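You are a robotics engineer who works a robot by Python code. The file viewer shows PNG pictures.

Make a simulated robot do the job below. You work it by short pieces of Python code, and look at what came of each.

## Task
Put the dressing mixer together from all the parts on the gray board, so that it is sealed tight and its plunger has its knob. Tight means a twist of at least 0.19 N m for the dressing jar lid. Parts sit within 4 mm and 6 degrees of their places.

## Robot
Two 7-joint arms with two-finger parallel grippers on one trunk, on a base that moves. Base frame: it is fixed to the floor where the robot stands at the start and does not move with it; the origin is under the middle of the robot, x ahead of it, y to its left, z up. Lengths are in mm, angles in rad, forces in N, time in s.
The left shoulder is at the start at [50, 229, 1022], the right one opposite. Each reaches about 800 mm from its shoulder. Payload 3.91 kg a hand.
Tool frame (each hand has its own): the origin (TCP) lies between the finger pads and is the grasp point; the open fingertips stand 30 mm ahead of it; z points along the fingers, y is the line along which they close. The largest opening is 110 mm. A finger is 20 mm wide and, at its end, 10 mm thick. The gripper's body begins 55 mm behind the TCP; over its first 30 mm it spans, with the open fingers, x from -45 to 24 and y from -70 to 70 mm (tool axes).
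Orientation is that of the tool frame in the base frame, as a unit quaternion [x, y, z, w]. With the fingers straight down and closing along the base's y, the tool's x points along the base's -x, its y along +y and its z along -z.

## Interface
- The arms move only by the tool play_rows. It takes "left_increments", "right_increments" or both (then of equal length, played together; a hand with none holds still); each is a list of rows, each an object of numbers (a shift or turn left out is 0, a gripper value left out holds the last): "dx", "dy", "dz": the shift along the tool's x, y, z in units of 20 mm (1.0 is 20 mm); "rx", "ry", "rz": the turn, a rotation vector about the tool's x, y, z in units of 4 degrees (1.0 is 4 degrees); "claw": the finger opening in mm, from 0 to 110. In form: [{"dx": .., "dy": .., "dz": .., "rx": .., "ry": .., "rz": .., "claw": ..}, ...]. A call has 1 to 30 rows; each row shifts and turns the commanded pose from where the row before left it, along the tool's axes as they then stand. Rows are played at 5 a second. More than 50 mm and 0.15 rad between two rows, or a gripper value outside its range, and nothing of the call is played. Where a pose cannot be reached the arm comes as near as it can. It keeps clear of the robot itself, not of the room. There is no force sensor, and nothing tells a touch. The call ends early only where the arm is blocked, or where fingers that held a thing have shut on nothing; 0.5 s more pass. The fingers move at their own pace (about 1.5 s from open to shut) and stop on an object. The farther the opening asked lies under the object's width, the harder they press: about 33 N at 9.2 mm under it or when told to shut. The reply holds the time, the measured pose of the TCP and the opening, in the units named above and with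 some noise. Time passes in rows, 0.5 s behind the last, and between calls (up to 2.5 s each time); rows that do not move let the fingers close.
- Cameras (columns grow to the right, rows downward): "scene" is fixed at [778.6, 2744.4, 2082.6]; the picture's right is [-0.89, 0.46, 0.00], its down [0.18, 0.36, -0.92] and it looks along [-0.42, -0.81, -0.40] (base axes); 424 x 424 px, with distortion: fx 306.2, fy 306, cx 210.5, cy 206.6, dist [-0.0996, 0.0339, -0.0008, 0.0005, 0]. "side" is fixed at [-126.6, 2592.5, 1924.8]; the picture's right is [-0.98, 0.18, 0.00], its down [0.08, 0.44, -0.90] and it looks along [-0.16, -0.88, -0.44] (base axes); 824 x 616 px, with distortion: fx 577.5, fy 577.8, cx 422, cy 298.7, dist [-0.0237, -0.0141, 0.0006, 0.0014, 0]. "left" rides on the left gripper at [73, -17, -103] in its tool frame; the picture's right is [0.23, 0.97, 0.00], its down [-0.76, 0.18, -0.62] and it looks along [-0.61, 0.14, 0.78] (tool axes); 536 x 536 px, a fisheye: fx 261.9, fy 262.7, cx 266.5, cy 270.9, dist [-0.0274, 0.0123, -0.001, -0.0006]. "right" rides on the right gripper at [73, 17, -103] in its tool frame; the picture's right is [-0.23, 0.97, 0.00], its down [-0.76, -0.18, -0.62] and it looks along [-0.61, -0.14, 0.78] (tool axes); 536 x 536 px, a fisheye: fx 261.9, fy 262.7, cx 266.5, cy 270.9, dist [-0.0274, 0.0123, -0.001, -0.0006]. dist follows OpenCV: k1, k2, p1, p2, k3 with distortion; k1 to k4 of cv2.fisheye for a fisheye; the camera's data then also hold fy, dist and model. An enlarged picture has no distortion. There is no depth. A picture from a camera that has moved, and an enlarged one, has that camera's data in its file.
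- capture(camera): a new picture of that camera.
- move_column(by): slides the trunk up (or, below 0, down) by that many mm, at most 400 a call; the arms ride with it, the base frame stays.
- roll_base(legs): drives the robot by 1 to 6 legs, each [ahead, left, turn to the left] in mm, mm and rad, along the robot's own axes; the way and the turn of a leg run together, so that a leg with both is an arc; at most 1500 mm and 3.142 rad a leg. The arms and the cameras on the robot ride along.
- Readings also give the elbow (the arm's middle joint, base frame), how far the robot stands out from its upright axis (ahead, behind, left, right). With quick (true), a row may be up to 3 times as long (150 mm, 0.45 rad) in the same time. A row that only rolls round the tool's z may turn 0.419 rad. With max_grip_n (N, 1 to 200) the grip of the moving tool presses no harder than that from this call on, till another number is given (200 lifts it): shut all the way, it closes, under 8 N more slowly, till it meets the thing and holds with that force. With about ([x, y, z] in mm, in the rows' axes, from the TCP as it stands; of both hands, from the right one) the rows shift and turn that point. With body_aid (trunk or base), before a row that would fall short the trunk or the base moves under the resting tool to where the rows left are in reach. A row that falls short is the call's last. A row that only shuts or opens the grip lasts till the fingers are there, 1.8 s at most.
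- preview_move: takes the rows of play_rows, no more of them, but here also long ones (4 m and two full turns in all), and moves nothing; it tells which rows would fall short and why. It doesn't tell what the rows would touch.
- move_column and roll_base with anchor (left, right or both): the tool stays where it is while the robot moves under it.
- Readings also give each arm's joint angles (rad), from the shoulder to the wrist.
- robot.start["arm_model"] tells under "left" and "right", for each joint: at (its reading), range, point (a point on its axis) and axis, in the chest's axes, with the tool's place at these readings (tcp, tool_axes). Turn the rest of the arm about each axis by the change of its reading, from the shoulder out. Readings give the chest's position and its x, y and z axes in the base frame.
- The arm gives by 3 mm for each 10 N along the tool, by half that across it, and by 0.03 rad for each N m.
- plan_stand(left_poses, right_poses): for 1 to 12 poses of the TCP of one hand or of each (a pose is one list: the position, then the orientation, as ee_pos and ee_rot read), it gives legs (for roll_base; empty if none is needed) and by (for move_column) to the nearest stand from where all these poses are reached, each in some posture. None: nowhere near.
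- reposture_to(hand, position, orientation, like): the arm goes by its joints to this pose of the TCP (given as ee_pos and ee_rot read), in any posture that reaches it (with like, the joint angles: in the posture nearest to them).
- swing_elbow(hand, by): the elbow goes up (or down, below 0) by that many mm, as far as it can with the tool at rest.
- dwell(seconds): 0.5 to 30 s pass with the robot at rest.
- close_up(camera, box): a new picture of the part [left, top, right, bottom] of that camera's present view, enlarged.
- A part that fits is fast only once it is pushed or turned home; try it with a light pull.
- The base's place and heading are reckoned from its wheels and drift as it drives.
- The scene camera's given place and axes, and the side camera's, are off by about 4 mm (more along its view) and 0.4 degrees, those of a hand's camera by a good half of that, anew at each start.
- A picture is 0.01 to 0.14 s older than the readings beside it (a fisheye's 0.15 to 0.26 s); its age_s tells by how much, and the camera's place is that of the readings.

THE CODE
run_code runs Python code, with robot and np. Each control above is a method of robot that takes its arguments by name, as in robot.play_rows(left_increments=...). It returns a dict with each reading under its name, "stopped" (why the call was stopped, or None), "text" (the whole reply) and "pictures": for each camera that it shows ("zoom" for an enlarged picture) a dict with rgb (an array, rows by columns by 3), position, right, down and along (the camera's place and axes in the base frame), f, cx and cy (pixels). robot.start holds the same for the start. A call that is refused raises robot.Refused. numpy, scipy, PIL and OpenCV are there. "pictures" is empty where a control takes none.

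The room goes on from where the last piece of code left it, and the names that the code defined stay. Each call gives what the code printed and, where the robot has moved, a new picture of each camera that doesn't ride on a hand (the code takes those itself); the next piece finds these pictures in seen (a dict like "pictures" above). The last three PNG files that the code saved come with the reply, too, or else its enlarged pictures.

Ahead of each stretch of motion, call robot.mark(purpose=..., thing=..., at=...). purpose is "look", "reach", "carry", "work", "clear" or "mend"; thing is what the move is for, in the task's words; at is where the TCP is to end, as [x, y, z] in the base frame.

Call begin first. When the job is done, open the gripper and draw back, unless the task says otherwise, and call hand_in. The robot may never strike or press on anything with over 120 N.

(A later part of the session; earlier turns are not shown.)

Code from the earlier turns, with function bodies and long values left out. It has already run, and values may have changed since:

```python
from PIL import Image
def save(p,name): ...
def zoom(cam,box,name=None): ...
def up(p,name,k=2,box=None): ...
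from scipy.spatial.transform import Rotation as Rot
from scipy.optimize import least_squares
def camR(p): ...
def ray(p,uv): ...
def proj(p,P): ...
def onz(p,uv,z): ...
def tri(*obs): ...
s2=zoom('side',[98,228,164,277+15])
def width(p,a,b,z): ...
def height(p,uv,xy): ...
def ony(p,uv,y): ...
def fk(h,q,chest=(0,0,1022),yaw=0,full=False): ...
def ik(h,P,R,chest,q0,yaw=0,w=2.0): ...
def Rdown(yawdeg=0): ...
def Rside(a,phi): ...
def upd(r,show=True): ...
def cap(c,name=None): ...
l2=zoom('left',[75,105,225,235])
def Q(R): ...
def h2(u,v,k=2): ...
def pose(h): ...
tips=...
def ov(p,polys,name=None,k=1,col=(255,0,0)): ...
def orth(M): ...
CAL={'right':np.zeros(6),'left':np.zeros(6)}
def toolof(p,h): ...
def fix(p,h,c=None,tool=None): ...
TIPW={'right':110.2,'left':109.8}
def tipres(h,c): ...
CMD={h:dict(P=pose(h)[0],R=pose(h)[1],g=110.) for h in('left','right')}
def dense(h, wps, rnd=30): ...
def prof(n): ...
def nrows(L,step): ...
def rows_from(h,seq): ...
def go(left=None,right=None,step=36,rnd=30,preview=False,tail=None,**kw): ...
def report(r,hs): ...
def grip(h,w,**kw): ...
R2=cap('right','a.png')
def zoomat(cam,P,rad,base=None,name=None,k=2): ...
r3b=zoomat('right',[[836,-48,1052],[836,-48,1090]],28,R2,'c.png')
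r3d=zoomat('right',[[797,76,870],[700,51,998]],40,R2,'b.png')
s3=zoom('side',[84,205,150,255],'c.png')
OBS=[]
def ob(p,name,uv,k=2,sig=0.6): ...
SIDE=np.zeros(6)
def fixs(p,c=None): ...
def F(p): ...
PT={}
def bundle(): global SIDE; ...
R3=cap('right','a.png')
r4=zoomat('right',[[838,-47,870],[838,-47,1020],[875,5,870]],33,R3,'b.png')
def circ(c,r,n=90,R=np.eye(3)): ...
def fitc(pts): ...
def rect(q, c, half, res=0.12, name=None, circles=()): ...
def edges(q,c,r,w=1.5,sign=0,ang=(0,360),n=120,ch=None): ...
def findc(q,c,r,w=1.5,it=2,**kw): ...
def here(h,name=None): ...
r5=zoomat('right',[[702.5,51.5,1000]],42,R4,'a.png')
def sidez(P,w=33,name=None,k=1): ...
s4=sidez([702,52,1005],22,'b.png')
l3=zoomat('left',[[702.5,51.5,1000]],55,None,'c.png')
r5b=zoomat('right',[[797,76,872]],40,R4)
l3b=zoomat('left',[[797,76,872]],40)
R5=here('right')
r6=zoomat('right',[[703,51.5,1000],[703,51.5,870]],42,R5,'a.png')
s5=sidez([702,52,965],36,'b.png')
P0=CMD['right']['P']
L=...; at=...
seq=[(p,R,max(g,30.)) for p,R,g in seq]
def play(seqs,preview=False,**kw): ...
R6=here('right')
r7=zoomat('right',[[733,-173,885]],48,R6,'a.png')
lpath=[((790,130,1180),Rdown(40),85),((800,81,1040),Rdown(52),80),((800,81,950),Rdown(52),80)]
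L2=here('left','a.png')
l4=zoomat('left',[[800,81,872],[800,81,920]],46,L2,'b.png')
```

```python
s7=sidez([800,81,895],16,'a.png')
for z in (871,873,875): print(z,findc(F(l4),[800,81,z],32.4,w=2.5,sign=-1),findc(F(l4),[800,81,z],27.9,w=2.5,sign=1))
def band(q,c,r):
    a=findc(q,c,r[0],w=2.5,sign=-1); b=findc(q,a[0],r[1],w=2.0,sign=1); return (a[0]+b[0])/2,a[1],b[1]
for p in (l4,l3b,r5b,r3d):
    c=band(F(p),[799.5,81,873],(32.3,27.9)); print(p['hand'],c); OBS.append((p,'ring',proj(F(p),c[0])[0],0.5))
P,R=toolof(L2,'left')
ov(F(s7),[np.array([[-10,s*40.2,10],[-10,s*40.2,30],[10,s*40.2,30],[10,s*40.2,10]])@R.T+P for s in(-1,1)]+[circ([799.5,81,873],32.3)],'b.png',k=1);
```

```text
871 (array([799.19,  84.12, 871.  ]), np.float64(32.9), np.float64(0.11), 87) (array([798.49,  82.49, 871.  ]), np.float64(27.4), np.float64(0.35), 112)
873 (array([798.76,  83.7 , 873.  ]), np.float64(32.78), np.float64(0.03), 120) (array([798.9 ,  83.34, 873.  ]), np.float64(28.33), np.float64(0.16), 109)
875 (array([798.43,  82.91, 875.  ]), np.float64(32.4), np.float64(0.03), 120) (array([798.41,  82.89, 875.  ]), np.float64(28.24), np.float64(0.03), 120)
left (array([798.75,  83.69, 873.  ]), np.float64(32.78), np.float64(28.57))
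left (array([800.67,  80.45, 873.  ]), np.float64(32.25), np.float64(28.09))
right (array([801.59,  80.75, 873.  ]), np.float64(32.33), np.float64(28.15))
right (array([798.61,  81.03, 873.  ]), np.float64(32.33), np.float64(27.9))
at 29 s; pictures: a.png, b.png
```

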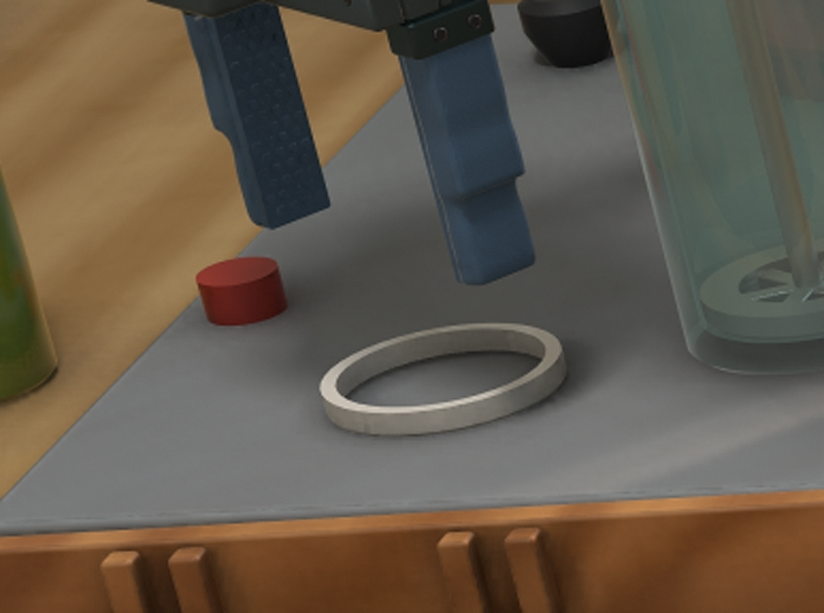

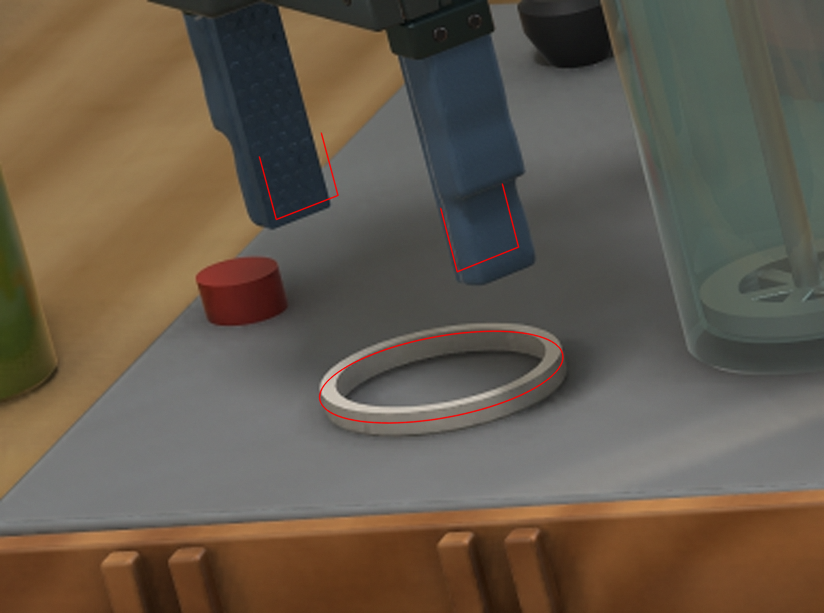

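```python
for h in tips:
    for t in tips[h]: t[0]['hand']=h
def key(p): return (p['hand'],)+tuple(np.round(p['position'],1))
R2['hand']='right';R3['hand']='right'
TIP=[(p,p,np.array(uv,float),sy,sx,TIPW[h]) for h in tips for p,uv,sy,sx in tips[h]]
def tp(p,ref,uv,sy,sx,w,k=2): TIP.append((p,ref,np.array(h2(*uv,k)),sy,sx,w))
tp(s7,L2,(271,228),-1,-1,80.8,1);tp(s7,L2,(330,208),-1,1,80.8,1);tp(s7,L2,(459,281),1,-1,80.8,1)
tp(s3,R2,(305,231),-1,1,46.2,1);tp(s3,R2,(258,277),1,1,46.2,1)
tp(l4,l4,(101,517),-1,1,80.8);tp(l4,l4,(981,707),1,1,80.8);tp(l4,l4,(904,867),1,-1,80.8)
tp(r3b,r3b,(87,649),-1,1,46.2);tp(r3b,r3b,(183,915),-1,-1,46.2);tp(r3b,r3b,(899,475),1,1,46.2);tp(r4,r4,(366,673),-1,1,7.2)
tp(r6,r6,(463,754),-1,1,7.1)
OBS=[o for o in OBS if not(o[0] is l2 and o[1]=='bnr')]
ob(s7,'ring',(441,368),1,1);ob(s7,'cap',(237.5,272.5),1,1)
ob(r7,'boss',(517,646));ob(r7,'spout',(496,945));ob(r4,'cap',(806,466))
l4b=zoomat('left',[[875,6,880]],20,L2); c=findc(F(l4b),[875,7,880.5],11,w=3.5,it=3,ch=(-1,0,0)); print(c)
OBS.append((l4b,'cap',proj(F(l4b),c[0])[0],1.)); ov(F(l4b),[circ(c[0],c[1])],'a.png')
for p in (r5,l3,s4,r6):
    c=findc(F(p),[702.8,51.5,997],36,w=1.8); OBS.append((p,'rim',proj(F(p),c[0])[0],0.7))
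FG=np.array([0.,30,9.6]); DP={}
def toolc(p,d=None):
    P,R=toolof(p,p['hand']); d=DP.get(key(p),np.zeros(6)) if d is None else d
    return P+d[:3],Rot.from_rotvec(d[3:]/1000).as_matrix()@R
def F(p): return fixs(p) if p['hand']=='side' else fix(p,p['hand'],None,toolc(p))
def bundle():
    global SIDE,FG
    names=sorted({o[1] for o in OBS})
    keys=sorted({key(o[0]) for o in OBS if o[0]['hand']!='side'}|{key(t[1]) for t in TIP})
    for n in names:
        if n not in PT: PT[n]=tri(*[(F(p),uv) for p,m,uv,s in OBS if m==n])[0]
    nk=len(keys)
    def res(x):
        c={'right':x[:6],'left':x[6:12],'side':x[12:18]}; fg=x[18:21]; dp=dict(zip(keys,x[21:21+6*nk].reshape(-1,6))); X=dict(zip(names,x[21+6*nk:].reshape(-1,3)))
        out=[]; cache={}
        def G(p):
            if id(p) not in cache: cache[id(p)]=fixs(p,c['side']) if p['hand']=='side' else fix(p,p['hand'],c[p['hand']],toolc(p,dp[key(p)]))
            return cache[id(p)]
        for p,n,uv,s in OBS: out+=list((proj(G(p),X[n])[0]-uv)/s)
        for p,ref,uv,sy,sx,w in TIP:
            P,R=toolc(ref,dp[key(ref)]); out+=list((proj(G(p),P+R@np.array([sx*fg[2],sy*(w/2+fg[0]),fg[1]]))[0]-uv)/(1.5 if p['hand']=='side' else 2.0))
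        zs=np.array([X[n][2] for n in('bnl','bfl','bfr','bnr')])
        return np.r_[out,x[:12]/3.5,x[12:15]/8,x[15:18]/8,(zs-zs.mean())/0.3,(X['rodtop']-X['disc'])[:2]/0.3,(fg-[0,30,9.6])/[1,.5,.5],(x[21:21+6*nk].reshape(-1,6)/[.6,.6,.6,1,1,1]).ravel()]
    s=least_squares(res,np.r_[CAL['right'],CAL['left'],SIDE,FG,np.concatenate([DP.get(k,np.zeros(6)) for k in keys]),np.concatenate([PT[n] for n in names])],loss='soft_l1',max_nfev=40)
    CAL['right']=s.x[:6];CAL['left']=s.x[6:12];SIDE=s.x[12:18];FG=s.x[18:21]; DP.update(zip(keys,s.x[21:21+6*nk].reshape(-1,6))); PT.update(zip(names,s.x[21+6*nk:].reshape(-1,3)))
    print(CAL,SIDE,FG)
    for k in keys: print(k[0],np.array(k[1:]),DP[k])
    for n in names: print(n,PT[n])
    e=s.fun[:2*len(OBS)].reshape(-1,2); print('rms',np.sqrt((e**2).mean()),[(o[0]['hand'],o[1],x) for o,x in zip(OBS,e) if np.abs(x).max()>2])
    print('tips',s.fun[2*len(OBS):2*len(OBS)+2*len(TIP)])
bundle()
P,R=toolc(L2); print('ring rel tool',PT['ring']-P, band(F(l4),PT['ring'],(32.3,28)))
```

```text
(array([875.66,   7.93, 880.5 ]), np.float64(11.17), np.float64(0.04), 120)
{'right': array([ 1.43, -3.42, -2.4 , -0.15, -1.53, -3.  ]), 'left': array([-0.93, -0.33,  4.53, -1.37, -6.62, -0.58])} [-5.29 -5.7   5.38  4.38 -5.1   3.03] [ 0.99 30.    9.7 ]
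left [ 540.2  236.  1493. ] [ 0.41  0.19  0.24  0.09 -0.35  0.22]
left [ 540.4  236.  1493. ] [ 0.24  0.17 -0.18 -0.06  0.02 -0.05]
left [ 768.6   14.1 1052.1] [-0.05 -0.23 -0.33  0.19  0.19 -0.11]
right [ 462.2  -87.8 1494.2] [-0.08  0.1   0.17  0.03  0.05  0.62]
right [ 629.    70.1 1155.5] [-0.42 -0.48 -0.13 -0.05  0.05  0.  ]
right [ 630.    69.3 1285.4] [-0.92  0.03 -0.31  0.12  1.14  0.2 ]
right [ 658.5 -154.8 1093.6] [ 1.19  0.24  0.08  0.06 -0.13 -0.  ]
right [ 763.3  -31.1 1221.3] [-0.36 -0.16  0.3  -0.04 -0.98 -1.27]
right [ 765.9  -30.1 1145.9] [ 0.23  0.07  0.1   0.05 -0.11 -0.03]
bfl [903.87 152.7  868.23]
bfr [ 876.69 -244.76  868.31]
bnl [667.48 168.73 868.29]
bnr [ 643.84 -228.4   868.28]
boss [ 731.2  -172.7   898.11]
cap [873.82   6.6  883.78]
disc [837.11 -46.92 877.76]
knob [ 831.   -188.89  892.27]
rim [ 700.75   51.89 1000.72]
ring [797.53  80.87 878.61]
rodtop [ 837.15  -46.98 1056.25]
spout [ 756.29 -180.39  905.87]
rms 0.6530551297702969 [('right', 'disc', array([ 0.31, -2.33])), ('right', 'knob', array([2.52, 0.23]))]
tips [-0.33 -0.14  0.6   0.8  -0.21  0.13 -0.18 -0.79 -0.18  1.28 -0.76 -1.02  0.26 -0.66  0.02  0.13  0.31  0.55  0.86 -1.74 -1.11  0.96 -3.49  1.28
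  0.84 -0.7   0.29  0.39  0.2   0.11  0.19  0.13 -0.13 -0.05 -0.07 -0.07  0.18  0.31  0.34 -0.14  0.05 -0.08]
ring rel tool [ -3.05  -1.49 -70.89] (array([797.49,  80.86, 878.61]), np.float64(32.02), np.float64(27.91))
at 29 s; pictures: a.png
```

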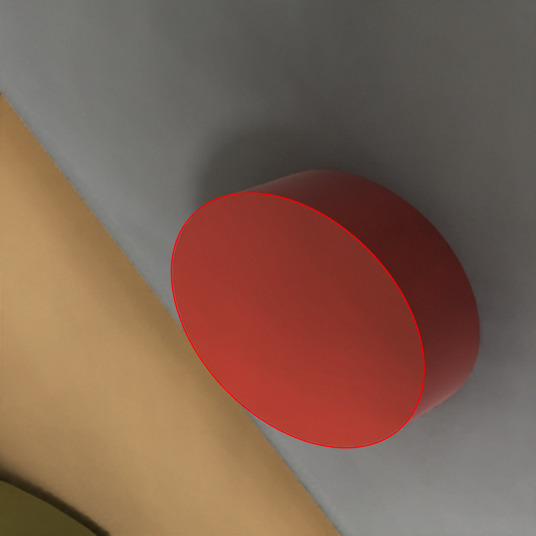

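```python
robot.mark(purpose='reach',thing='sealing ring',at=[797,79.6,905.4])
r=go(left=[((797,79.6,930),None,77),((797,79.6,905.4),None,74)],step=14)
L3=here('left')
l5=zoomat('left',[[797.5,81,878]],46,L3,'a.png')
s8=sidez([798,81,885],14,'b.png')
c=band(F(l5),PT['ring'],(32.1,27.9)); print(c, c[0]-toolc(L3)[0])
```

```text
t 30.0 stopped None
  left [797.7, 80.6, 909.7] [-0.437, 0.899, -0.002, 0.003] 73.8 [1.573, -0.005, -2.169, 0.794, 2.016, -1.154, 1.611]
  right [730.4, -172.6, 992.3] [-0.002, 1.0, -0.001, -0.002] 101.4 [1.85, 0.616, -2.129, 1.515, -1.302, 1.204, -2.363]
  err left [0.7 1.  4.3] [-0.97 -7.15 -2.65] chest [213.7, 36.4, 1221.0]
cam-tool [798.41  81.5  909.82] off [1.41 1.9  4.42] [-3.4  -7.92 -3.2 ]
(array([797.7 ,  79.4 , 878.61]), np.float64(32.11), np.float64(27.79)) [ -0.71  -2.1  -31.21]
at 30 s; pictures: scene, side, a.png, b.png
```

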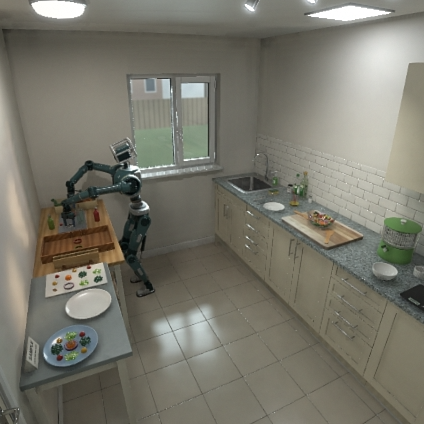

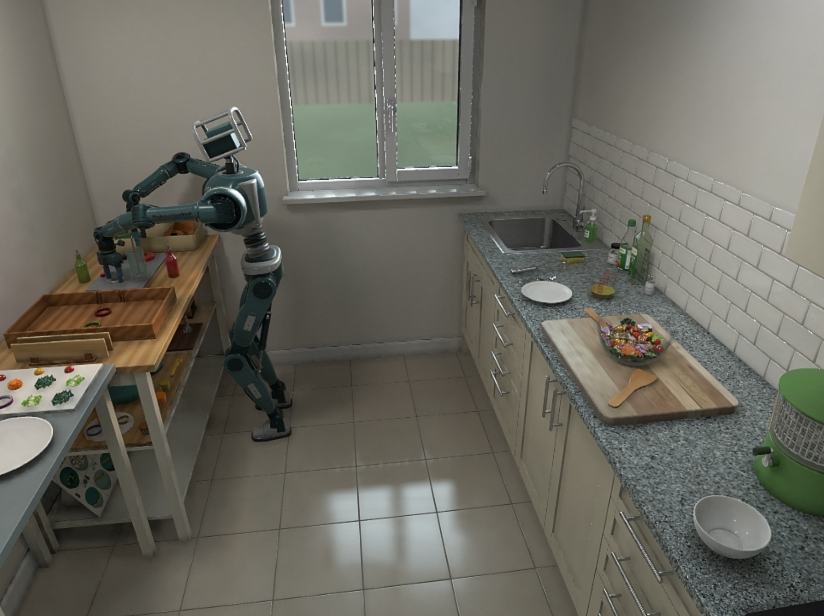

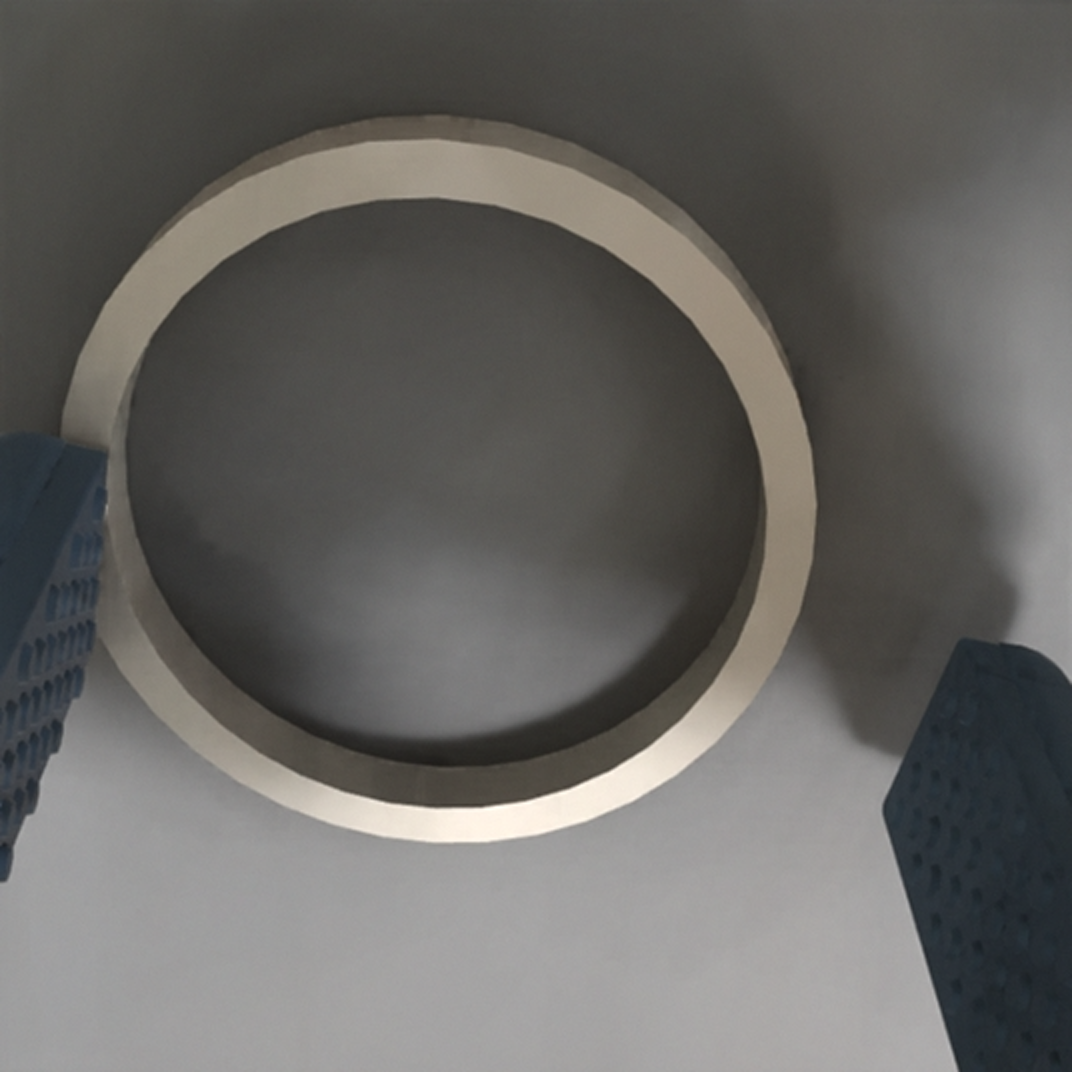

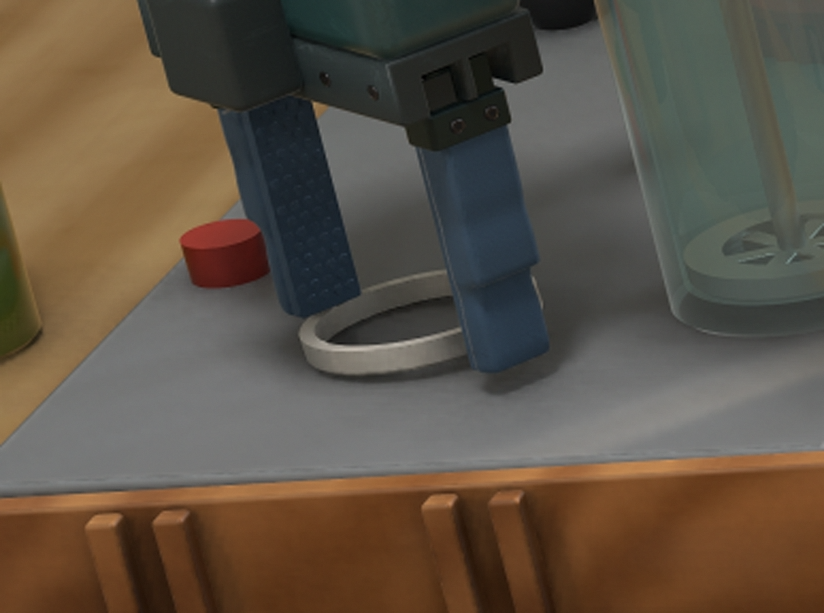

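```python
L3=here('left','a.png')
l5=zoomat('left',[[800,77,878]],52,L3)
s8=sidez([800,81,895],16,'b.png')
P,R=toolc(L3)
E=np.array([onz(F(l5),uv,878.6) for uv in [(0,0)]])
rect(F(l5),PT['ring'],55,0.12,'c.png',circles=(32.1,27.9))
c=findc(F(l5),[803,74,878.6],32.1,w=4,it=3,sign=-1); print(c,R.T@(c[0]-P))
l5b=zoomat('left',[[875,6,880]],20,L3); print('cap',findc(F(l5b),PT['cap'],11,w=3.5,it=3,ch=(-1,0,0)),PT['cap'])
```

```text
cam-tool [798.74  81.4  909.69] off [1.74 1.8  4.29] [-4.38 -9.13 -3.33]
(array([801.43,  72.34, 878.6 ]), np.float64(30.95), np.float64(0.25), 105) [ 5.52 -7.41 31.16]
cap (array([874.3 ,   5.65, 883.78]), np.float64(11.17), np.float64(0.04), 120) [873.82   6.6  883.78]
at 30 s; pictures: a.png, b.png, c.png
```

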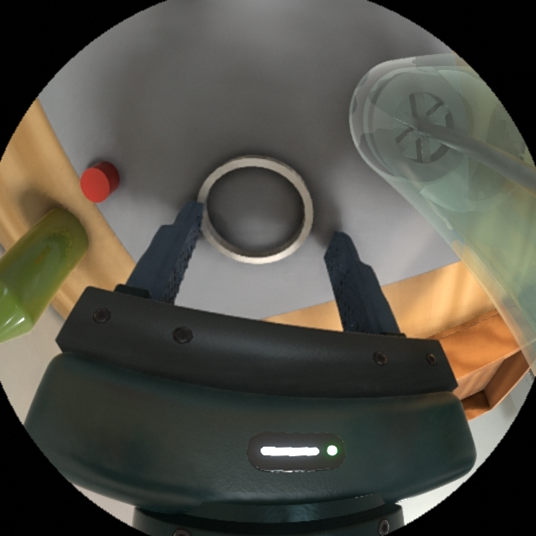

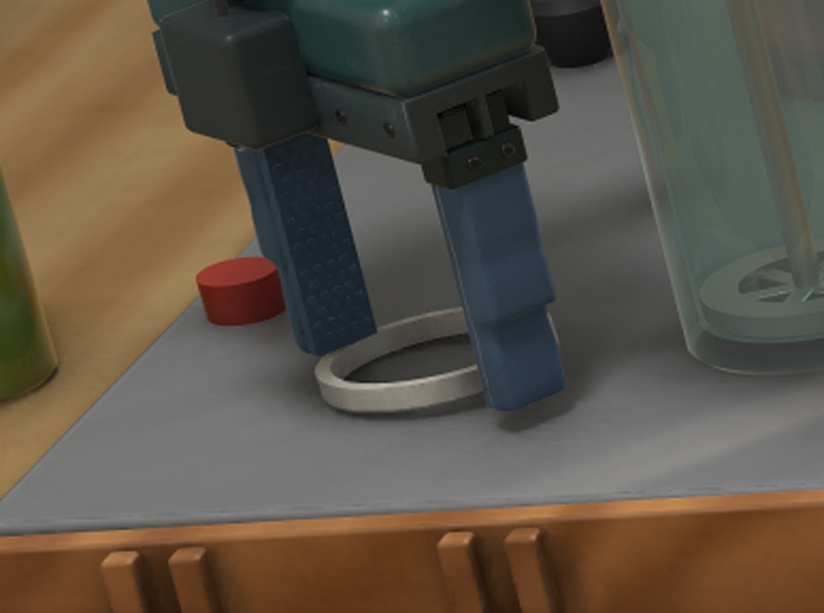

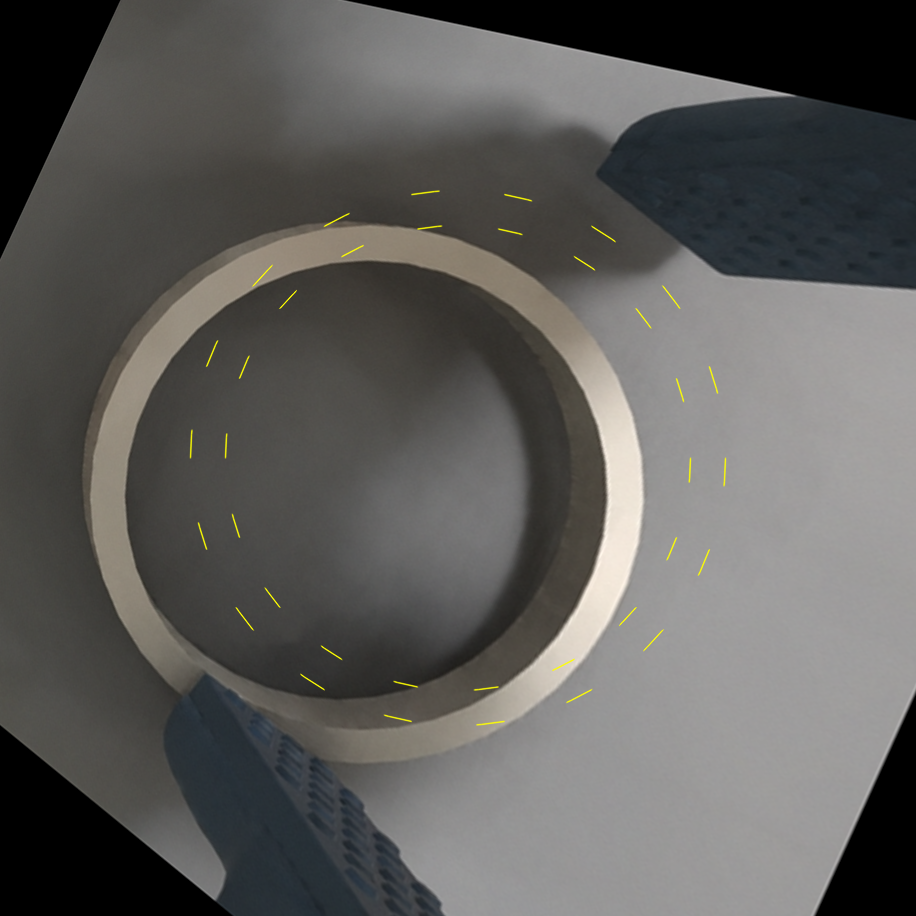

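```python
robot.mark(purpose='mend',thing='sealing ring',at=[801,68,918])
r=go(left=[((797,79.6,918),None,74),((801,68,918),None,84)],step=8,rnd=4)
L4=here('left')
l6=zoomat('left',[[801,70,878]],52,L4,'a.png')
s9=sidez([800,81,895],16,'b.png')
P,R=toolc(L4)
c=findc(F(l6),[801.6,69.5,878.6],32.1,w=3.5,it=3,sign=-1); print(c); c=band(F(l6),c[0],(32.1,27.9)); print(c,c[0]-P)
rect(F(l6),c[0],55,0.15,'c.png',circles=(32.1,27.9));
```

```text
t 31.9 stopped None
  left [799.9, 67.9, 918.5] [-0.436, 0.9, 0.0, 0.002] 82.7 [1.573, -0.042, -2.149, 0.745, 2.016, -1.192, 1.606]
  right [731.8, -173.1, 991.1] [-0.002, 1.0, 0.0, -0.002] 101.4 [1.852, 0.616, -2.129, 1.515, -1.3, 1.206, -2.363]
  err left [-1.1 -0.1  0.5] [ 1.75 -3.6  -5.32] chest [213.8, 36.7, 1221.8]
cam-tool [800.71  68.89 917.59] off [-0.29  0.89 -0.41] [ 0.13 -2.57 -5.45]
(array([801.5 ,  68.52, 878.6 ]), np.float64(32.08), np.float64(0.04), 120)
(array([801.5 ,  68.52, 878.6 ]), np.float64(32.08), np.float64(27.96)) [  0.78  -0.38 -38.99]
at 32 s; pictures: scene, side, a.png, b.png, c.png
```

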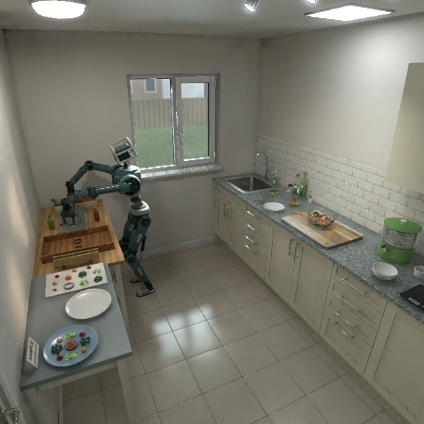

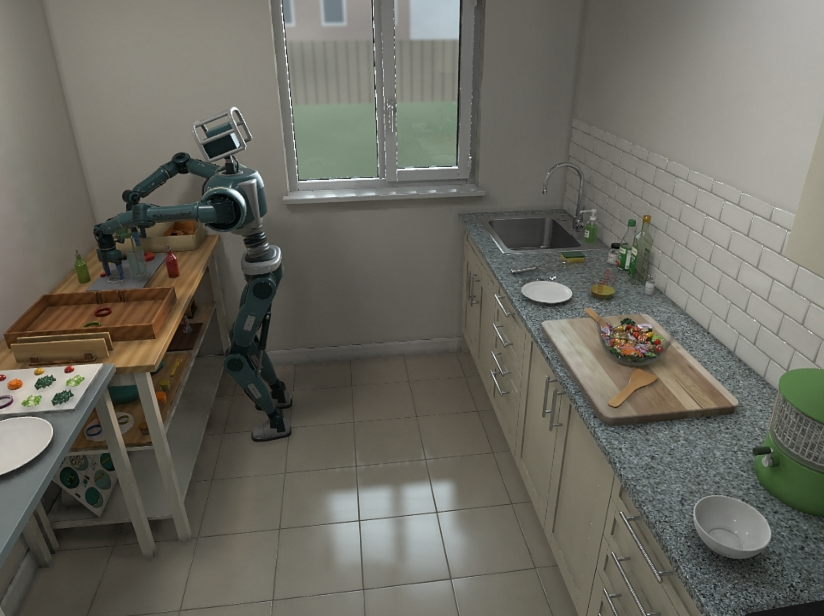

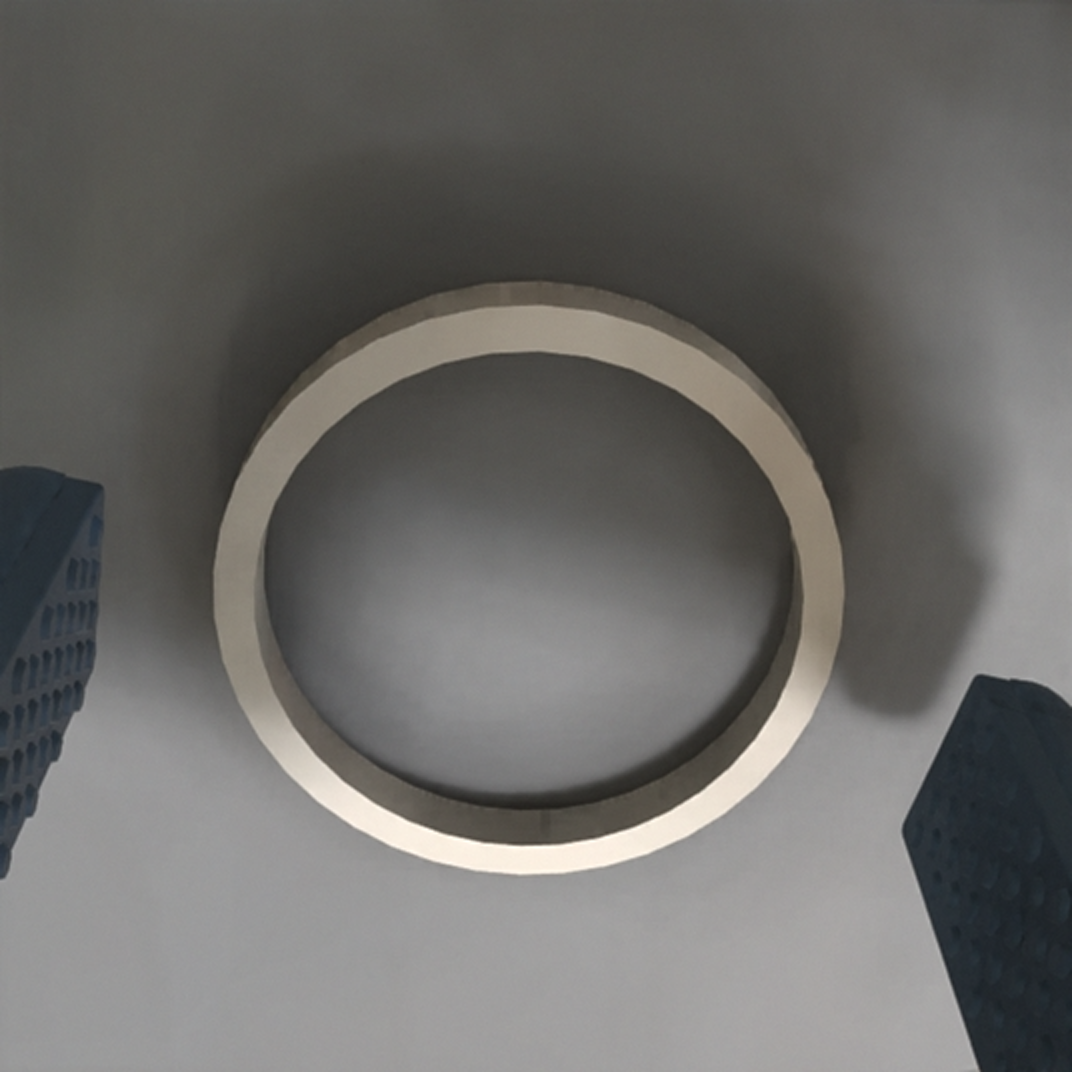

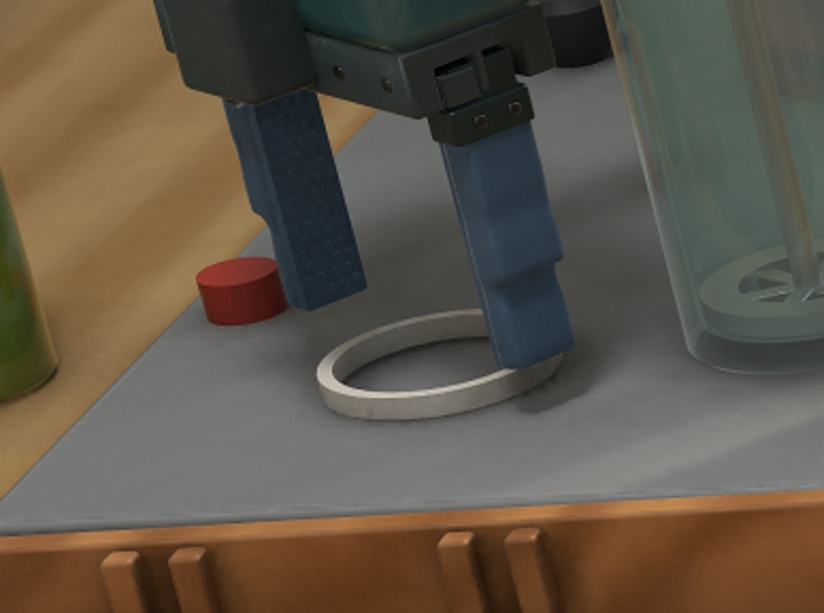

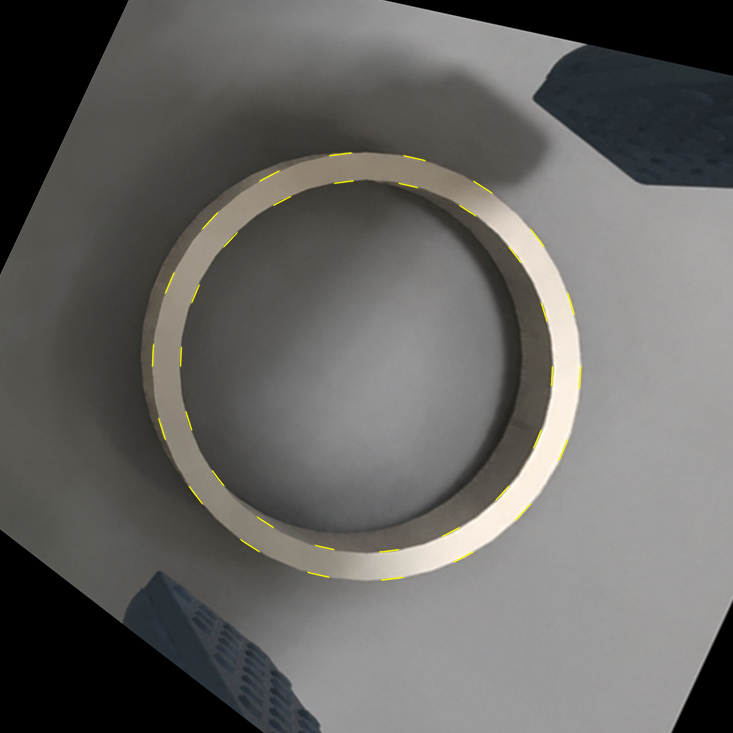

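```python
robot.mark(purpose='reach',thing='sealing ring',at=[801.7,67.7,905.8])
r=go(left=[((801.7,67.7,905.8),None,84)],step=8,tail={'left':0},max_grip_n=12)
L5=here('left')
l7=zoomat('left',[[801,68,878]],48,L5,'a.png')
s10=sidez([800,81,895],16,'b.png')
P,R=toolc(L5)
c=band(F(l7),[801.5,68.5,878.6],(32.1,27.9)); print(c,R.T@(c[0]-P))
```

```text
t 34.6 stopped None
  left [801.4, 68.8, 906.2] [-0.436, 0.9, 0.0, 0.001] 63.0 [1.538, -0.054, -2.145, 0.705, 2.007, -1.183, 1.588]
  right [731.8, -173.2, 991.0] [-0.002, 1.0, 0.0, -0.002] 101.4 [1.85, 0.616, -2.129, 1.515, -1.3, 1.206, -2.363]
  err left [-0.3  1.1  0.4] [ 0.88 -1.8  -5.32] chest [213.8, 36.6, 1221.8]
cam-tool [800.62  69.1  905.87] off [-1.08  1.4   0.07] [-1.33 -1.87 -3.65]
(array([800.48,  68.76, 878.6 ]), np.float64(32.28), np.float64(28.14)) [ 0.36 -0.04 27.27]
at 35 s; pictures: scene, side, a.png, b.png
```

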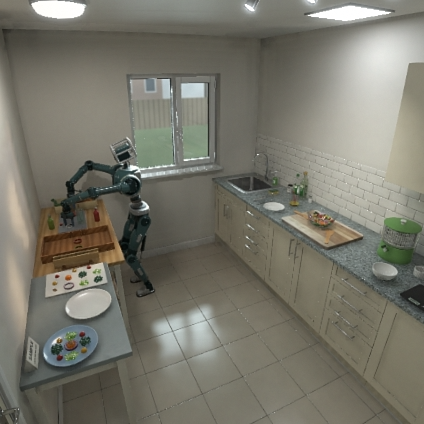

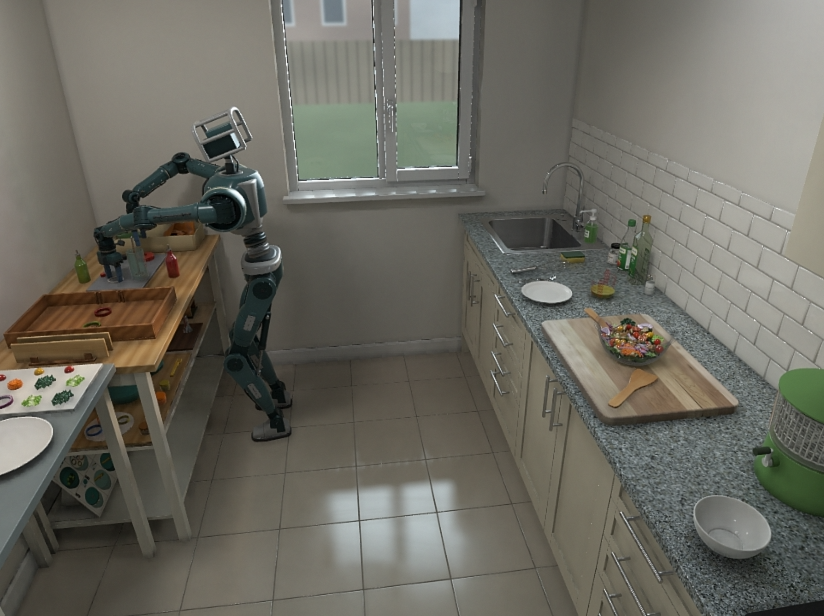

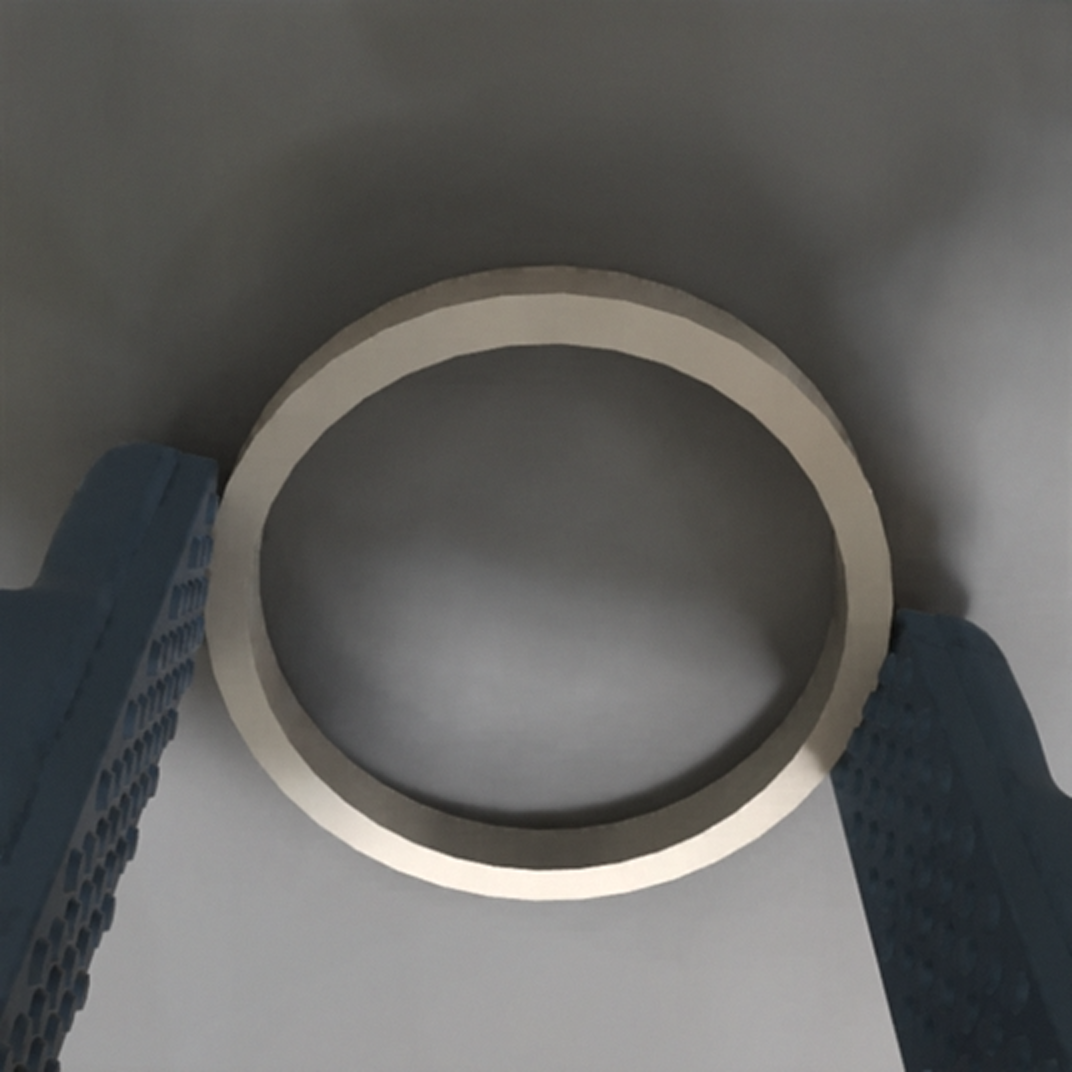

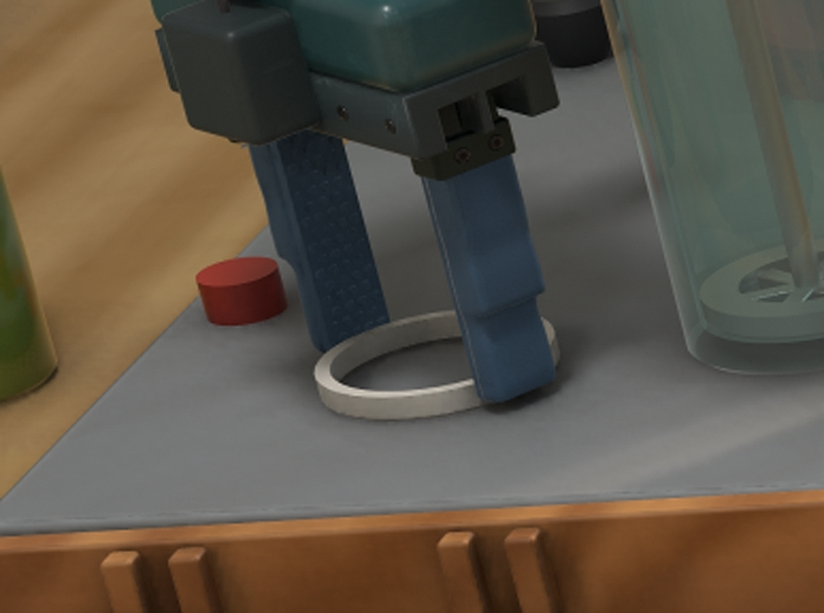

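```python
path=[((803,69,1040),Rdown(56)),((785,66,1128),Rdown(75)),((700.8,51,1128),Rdown(98)),((700.8,51,1075),Rdown(110)),((700.8,51,1040),Rdown(110))]
go(left=path,step=30,rnd=25,preview=True)
robot.mark(purpose='carry',thing='sealing ring',at=[700.8,51,1032])
r=go(left=path,step=30,rnd=25)
L6=here('left')
l8=zoomat('left',[[701,52,1005]],48,L6,'a.png')
s11=sidez([701,52,1012],16,'b.png')
P,R=toolc(L6)
c=band(F(l8),P+R@np.array([0.4,0,26.6]),(32.1,27.9)); print(c,R.T@(c[0]-P))
print('rim',findc(F(l8),PT['rim'],35.8,w=2),[findc(F(p),PT['rim'],35.8,w=2) for p in (r5,r6,l3)])
```

```text
18 rows; every row is in reach
t 38.7 stopped None
  left [700.8, 50.9, 1040.9] [0.82, -0.573, 0.0, 0.001] 63.0 [2.047, 0.091, -2.229, 1.428, 2.196, -1.114, 2.946]
  right [731.8, -173.2, 991.1] [-0.001, 1.0, 0.0, -0.002] 101.4 [1.852, 0.616, -2.129, 1.515, -1.3, 1.206, -2.363]
  err left [ 0.  -0.1  0.9] [-1.64  1.15  1.92] chest [213.8, 36.6, 1221.3]
cam-tool [ 700.15   51.08 1040.43] off [-0.65  0.08  0.43] [-0.42 -1.02 -0.07]
(array([ 700.47,   50.64, 1013.83]), np.float64(32.12), np.float64(27.69)) [ 0.51 -0.13 26.6 ]
rim (array([ 700.06,   53.1 , 1000.72]), np.float64(35.61), np.float64(0.5), 104) [(array([ 700.73,   51.91, 1000.72]), np.float64(36.0), np.float64(0.02), 113), (array([ 700.77,   51.91, 1000.72]), np.float64(36.21), np.float64(0.04), 96), (array([ 700.7 ,   51.81, 1000.72]), np.float64(36.01), np.float64(0.06), 103)]
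at 39 s; pictures: scene, side, a.png, b.png
```

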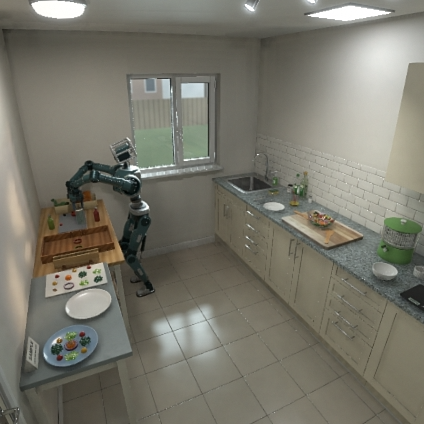

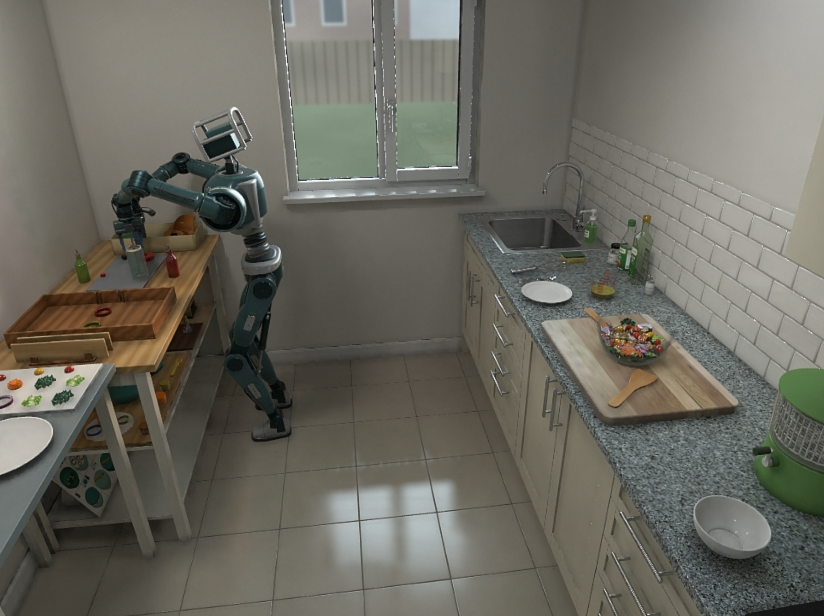

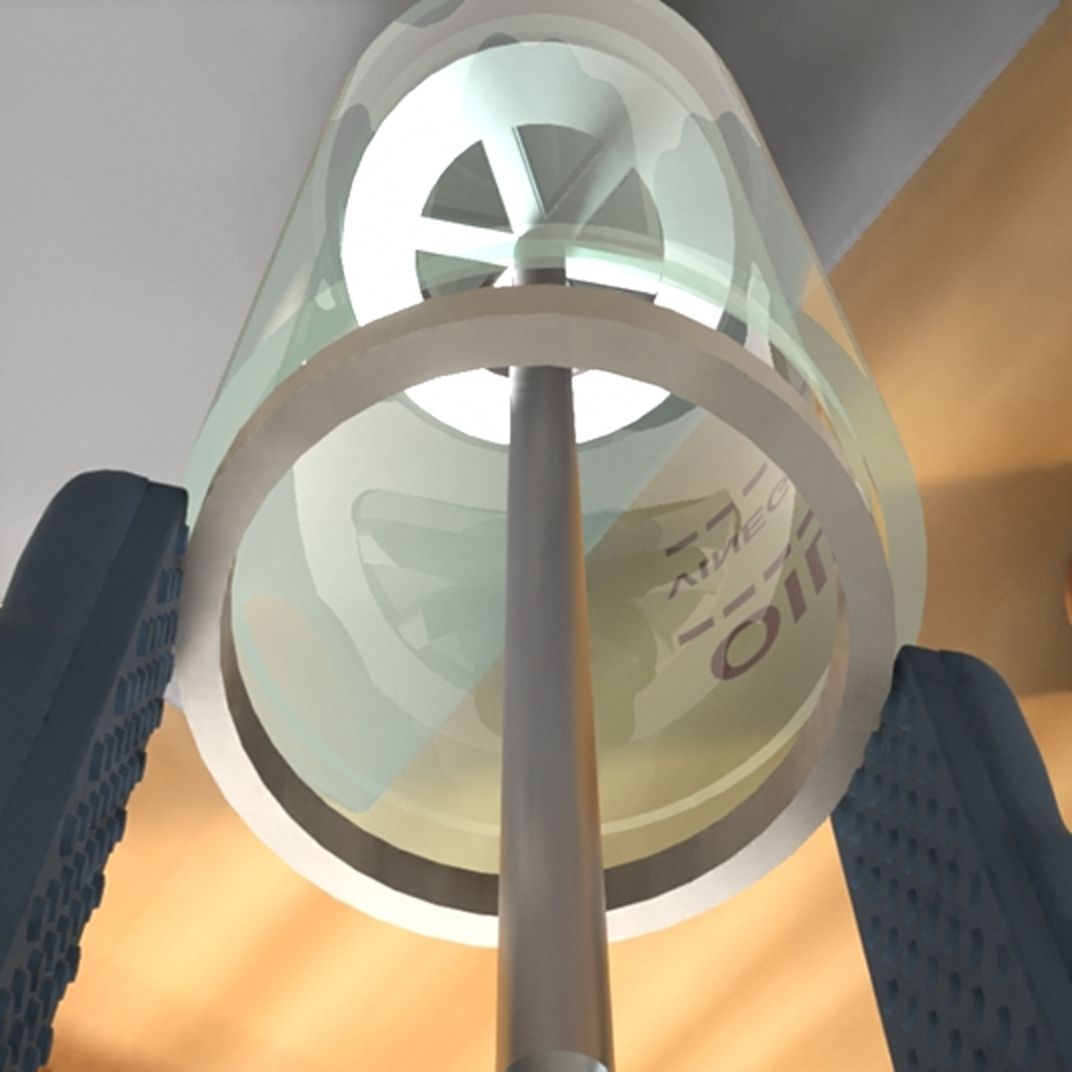

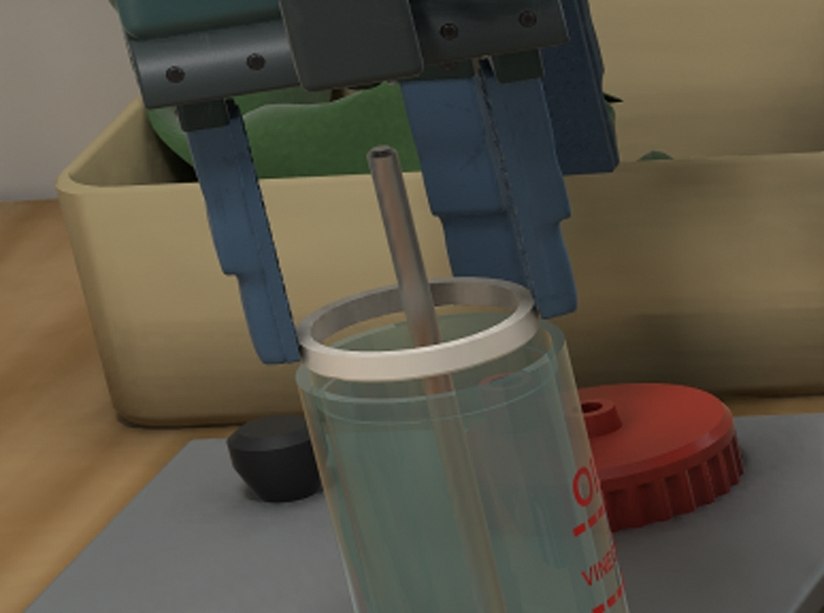

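```python
def dash(c,r,R=np.eye(3),n=24):
    C=circ(c,r,n*6,R); return [C[i*6:i*6+3] for i in range(n)]
ringc=c[0]; rim=PT['rim']
ov(F(l8),dash(rim,36)+dash(rim,33)+dash(rim-[0,0,7],31.5)+dash(rim-[0,0,7],33)+dash(ringc,32.15)+dash(ringc,28),'a.png',k=2)
s11b=sidez([701,52,1008],8)
ov(F(s11b),dash(rim,36)+dash(ringc,32.15)+dash(ringc,28),'b.png',k=2);
im=Image.open('b.png'); print(im.size); im.crop((400,330,1250,900)).resize((1275,855),Image.BICUBIC).save('b.png')
```

```text
(1648, 1226)
at 39 s; pictures: a.png, b.png
```

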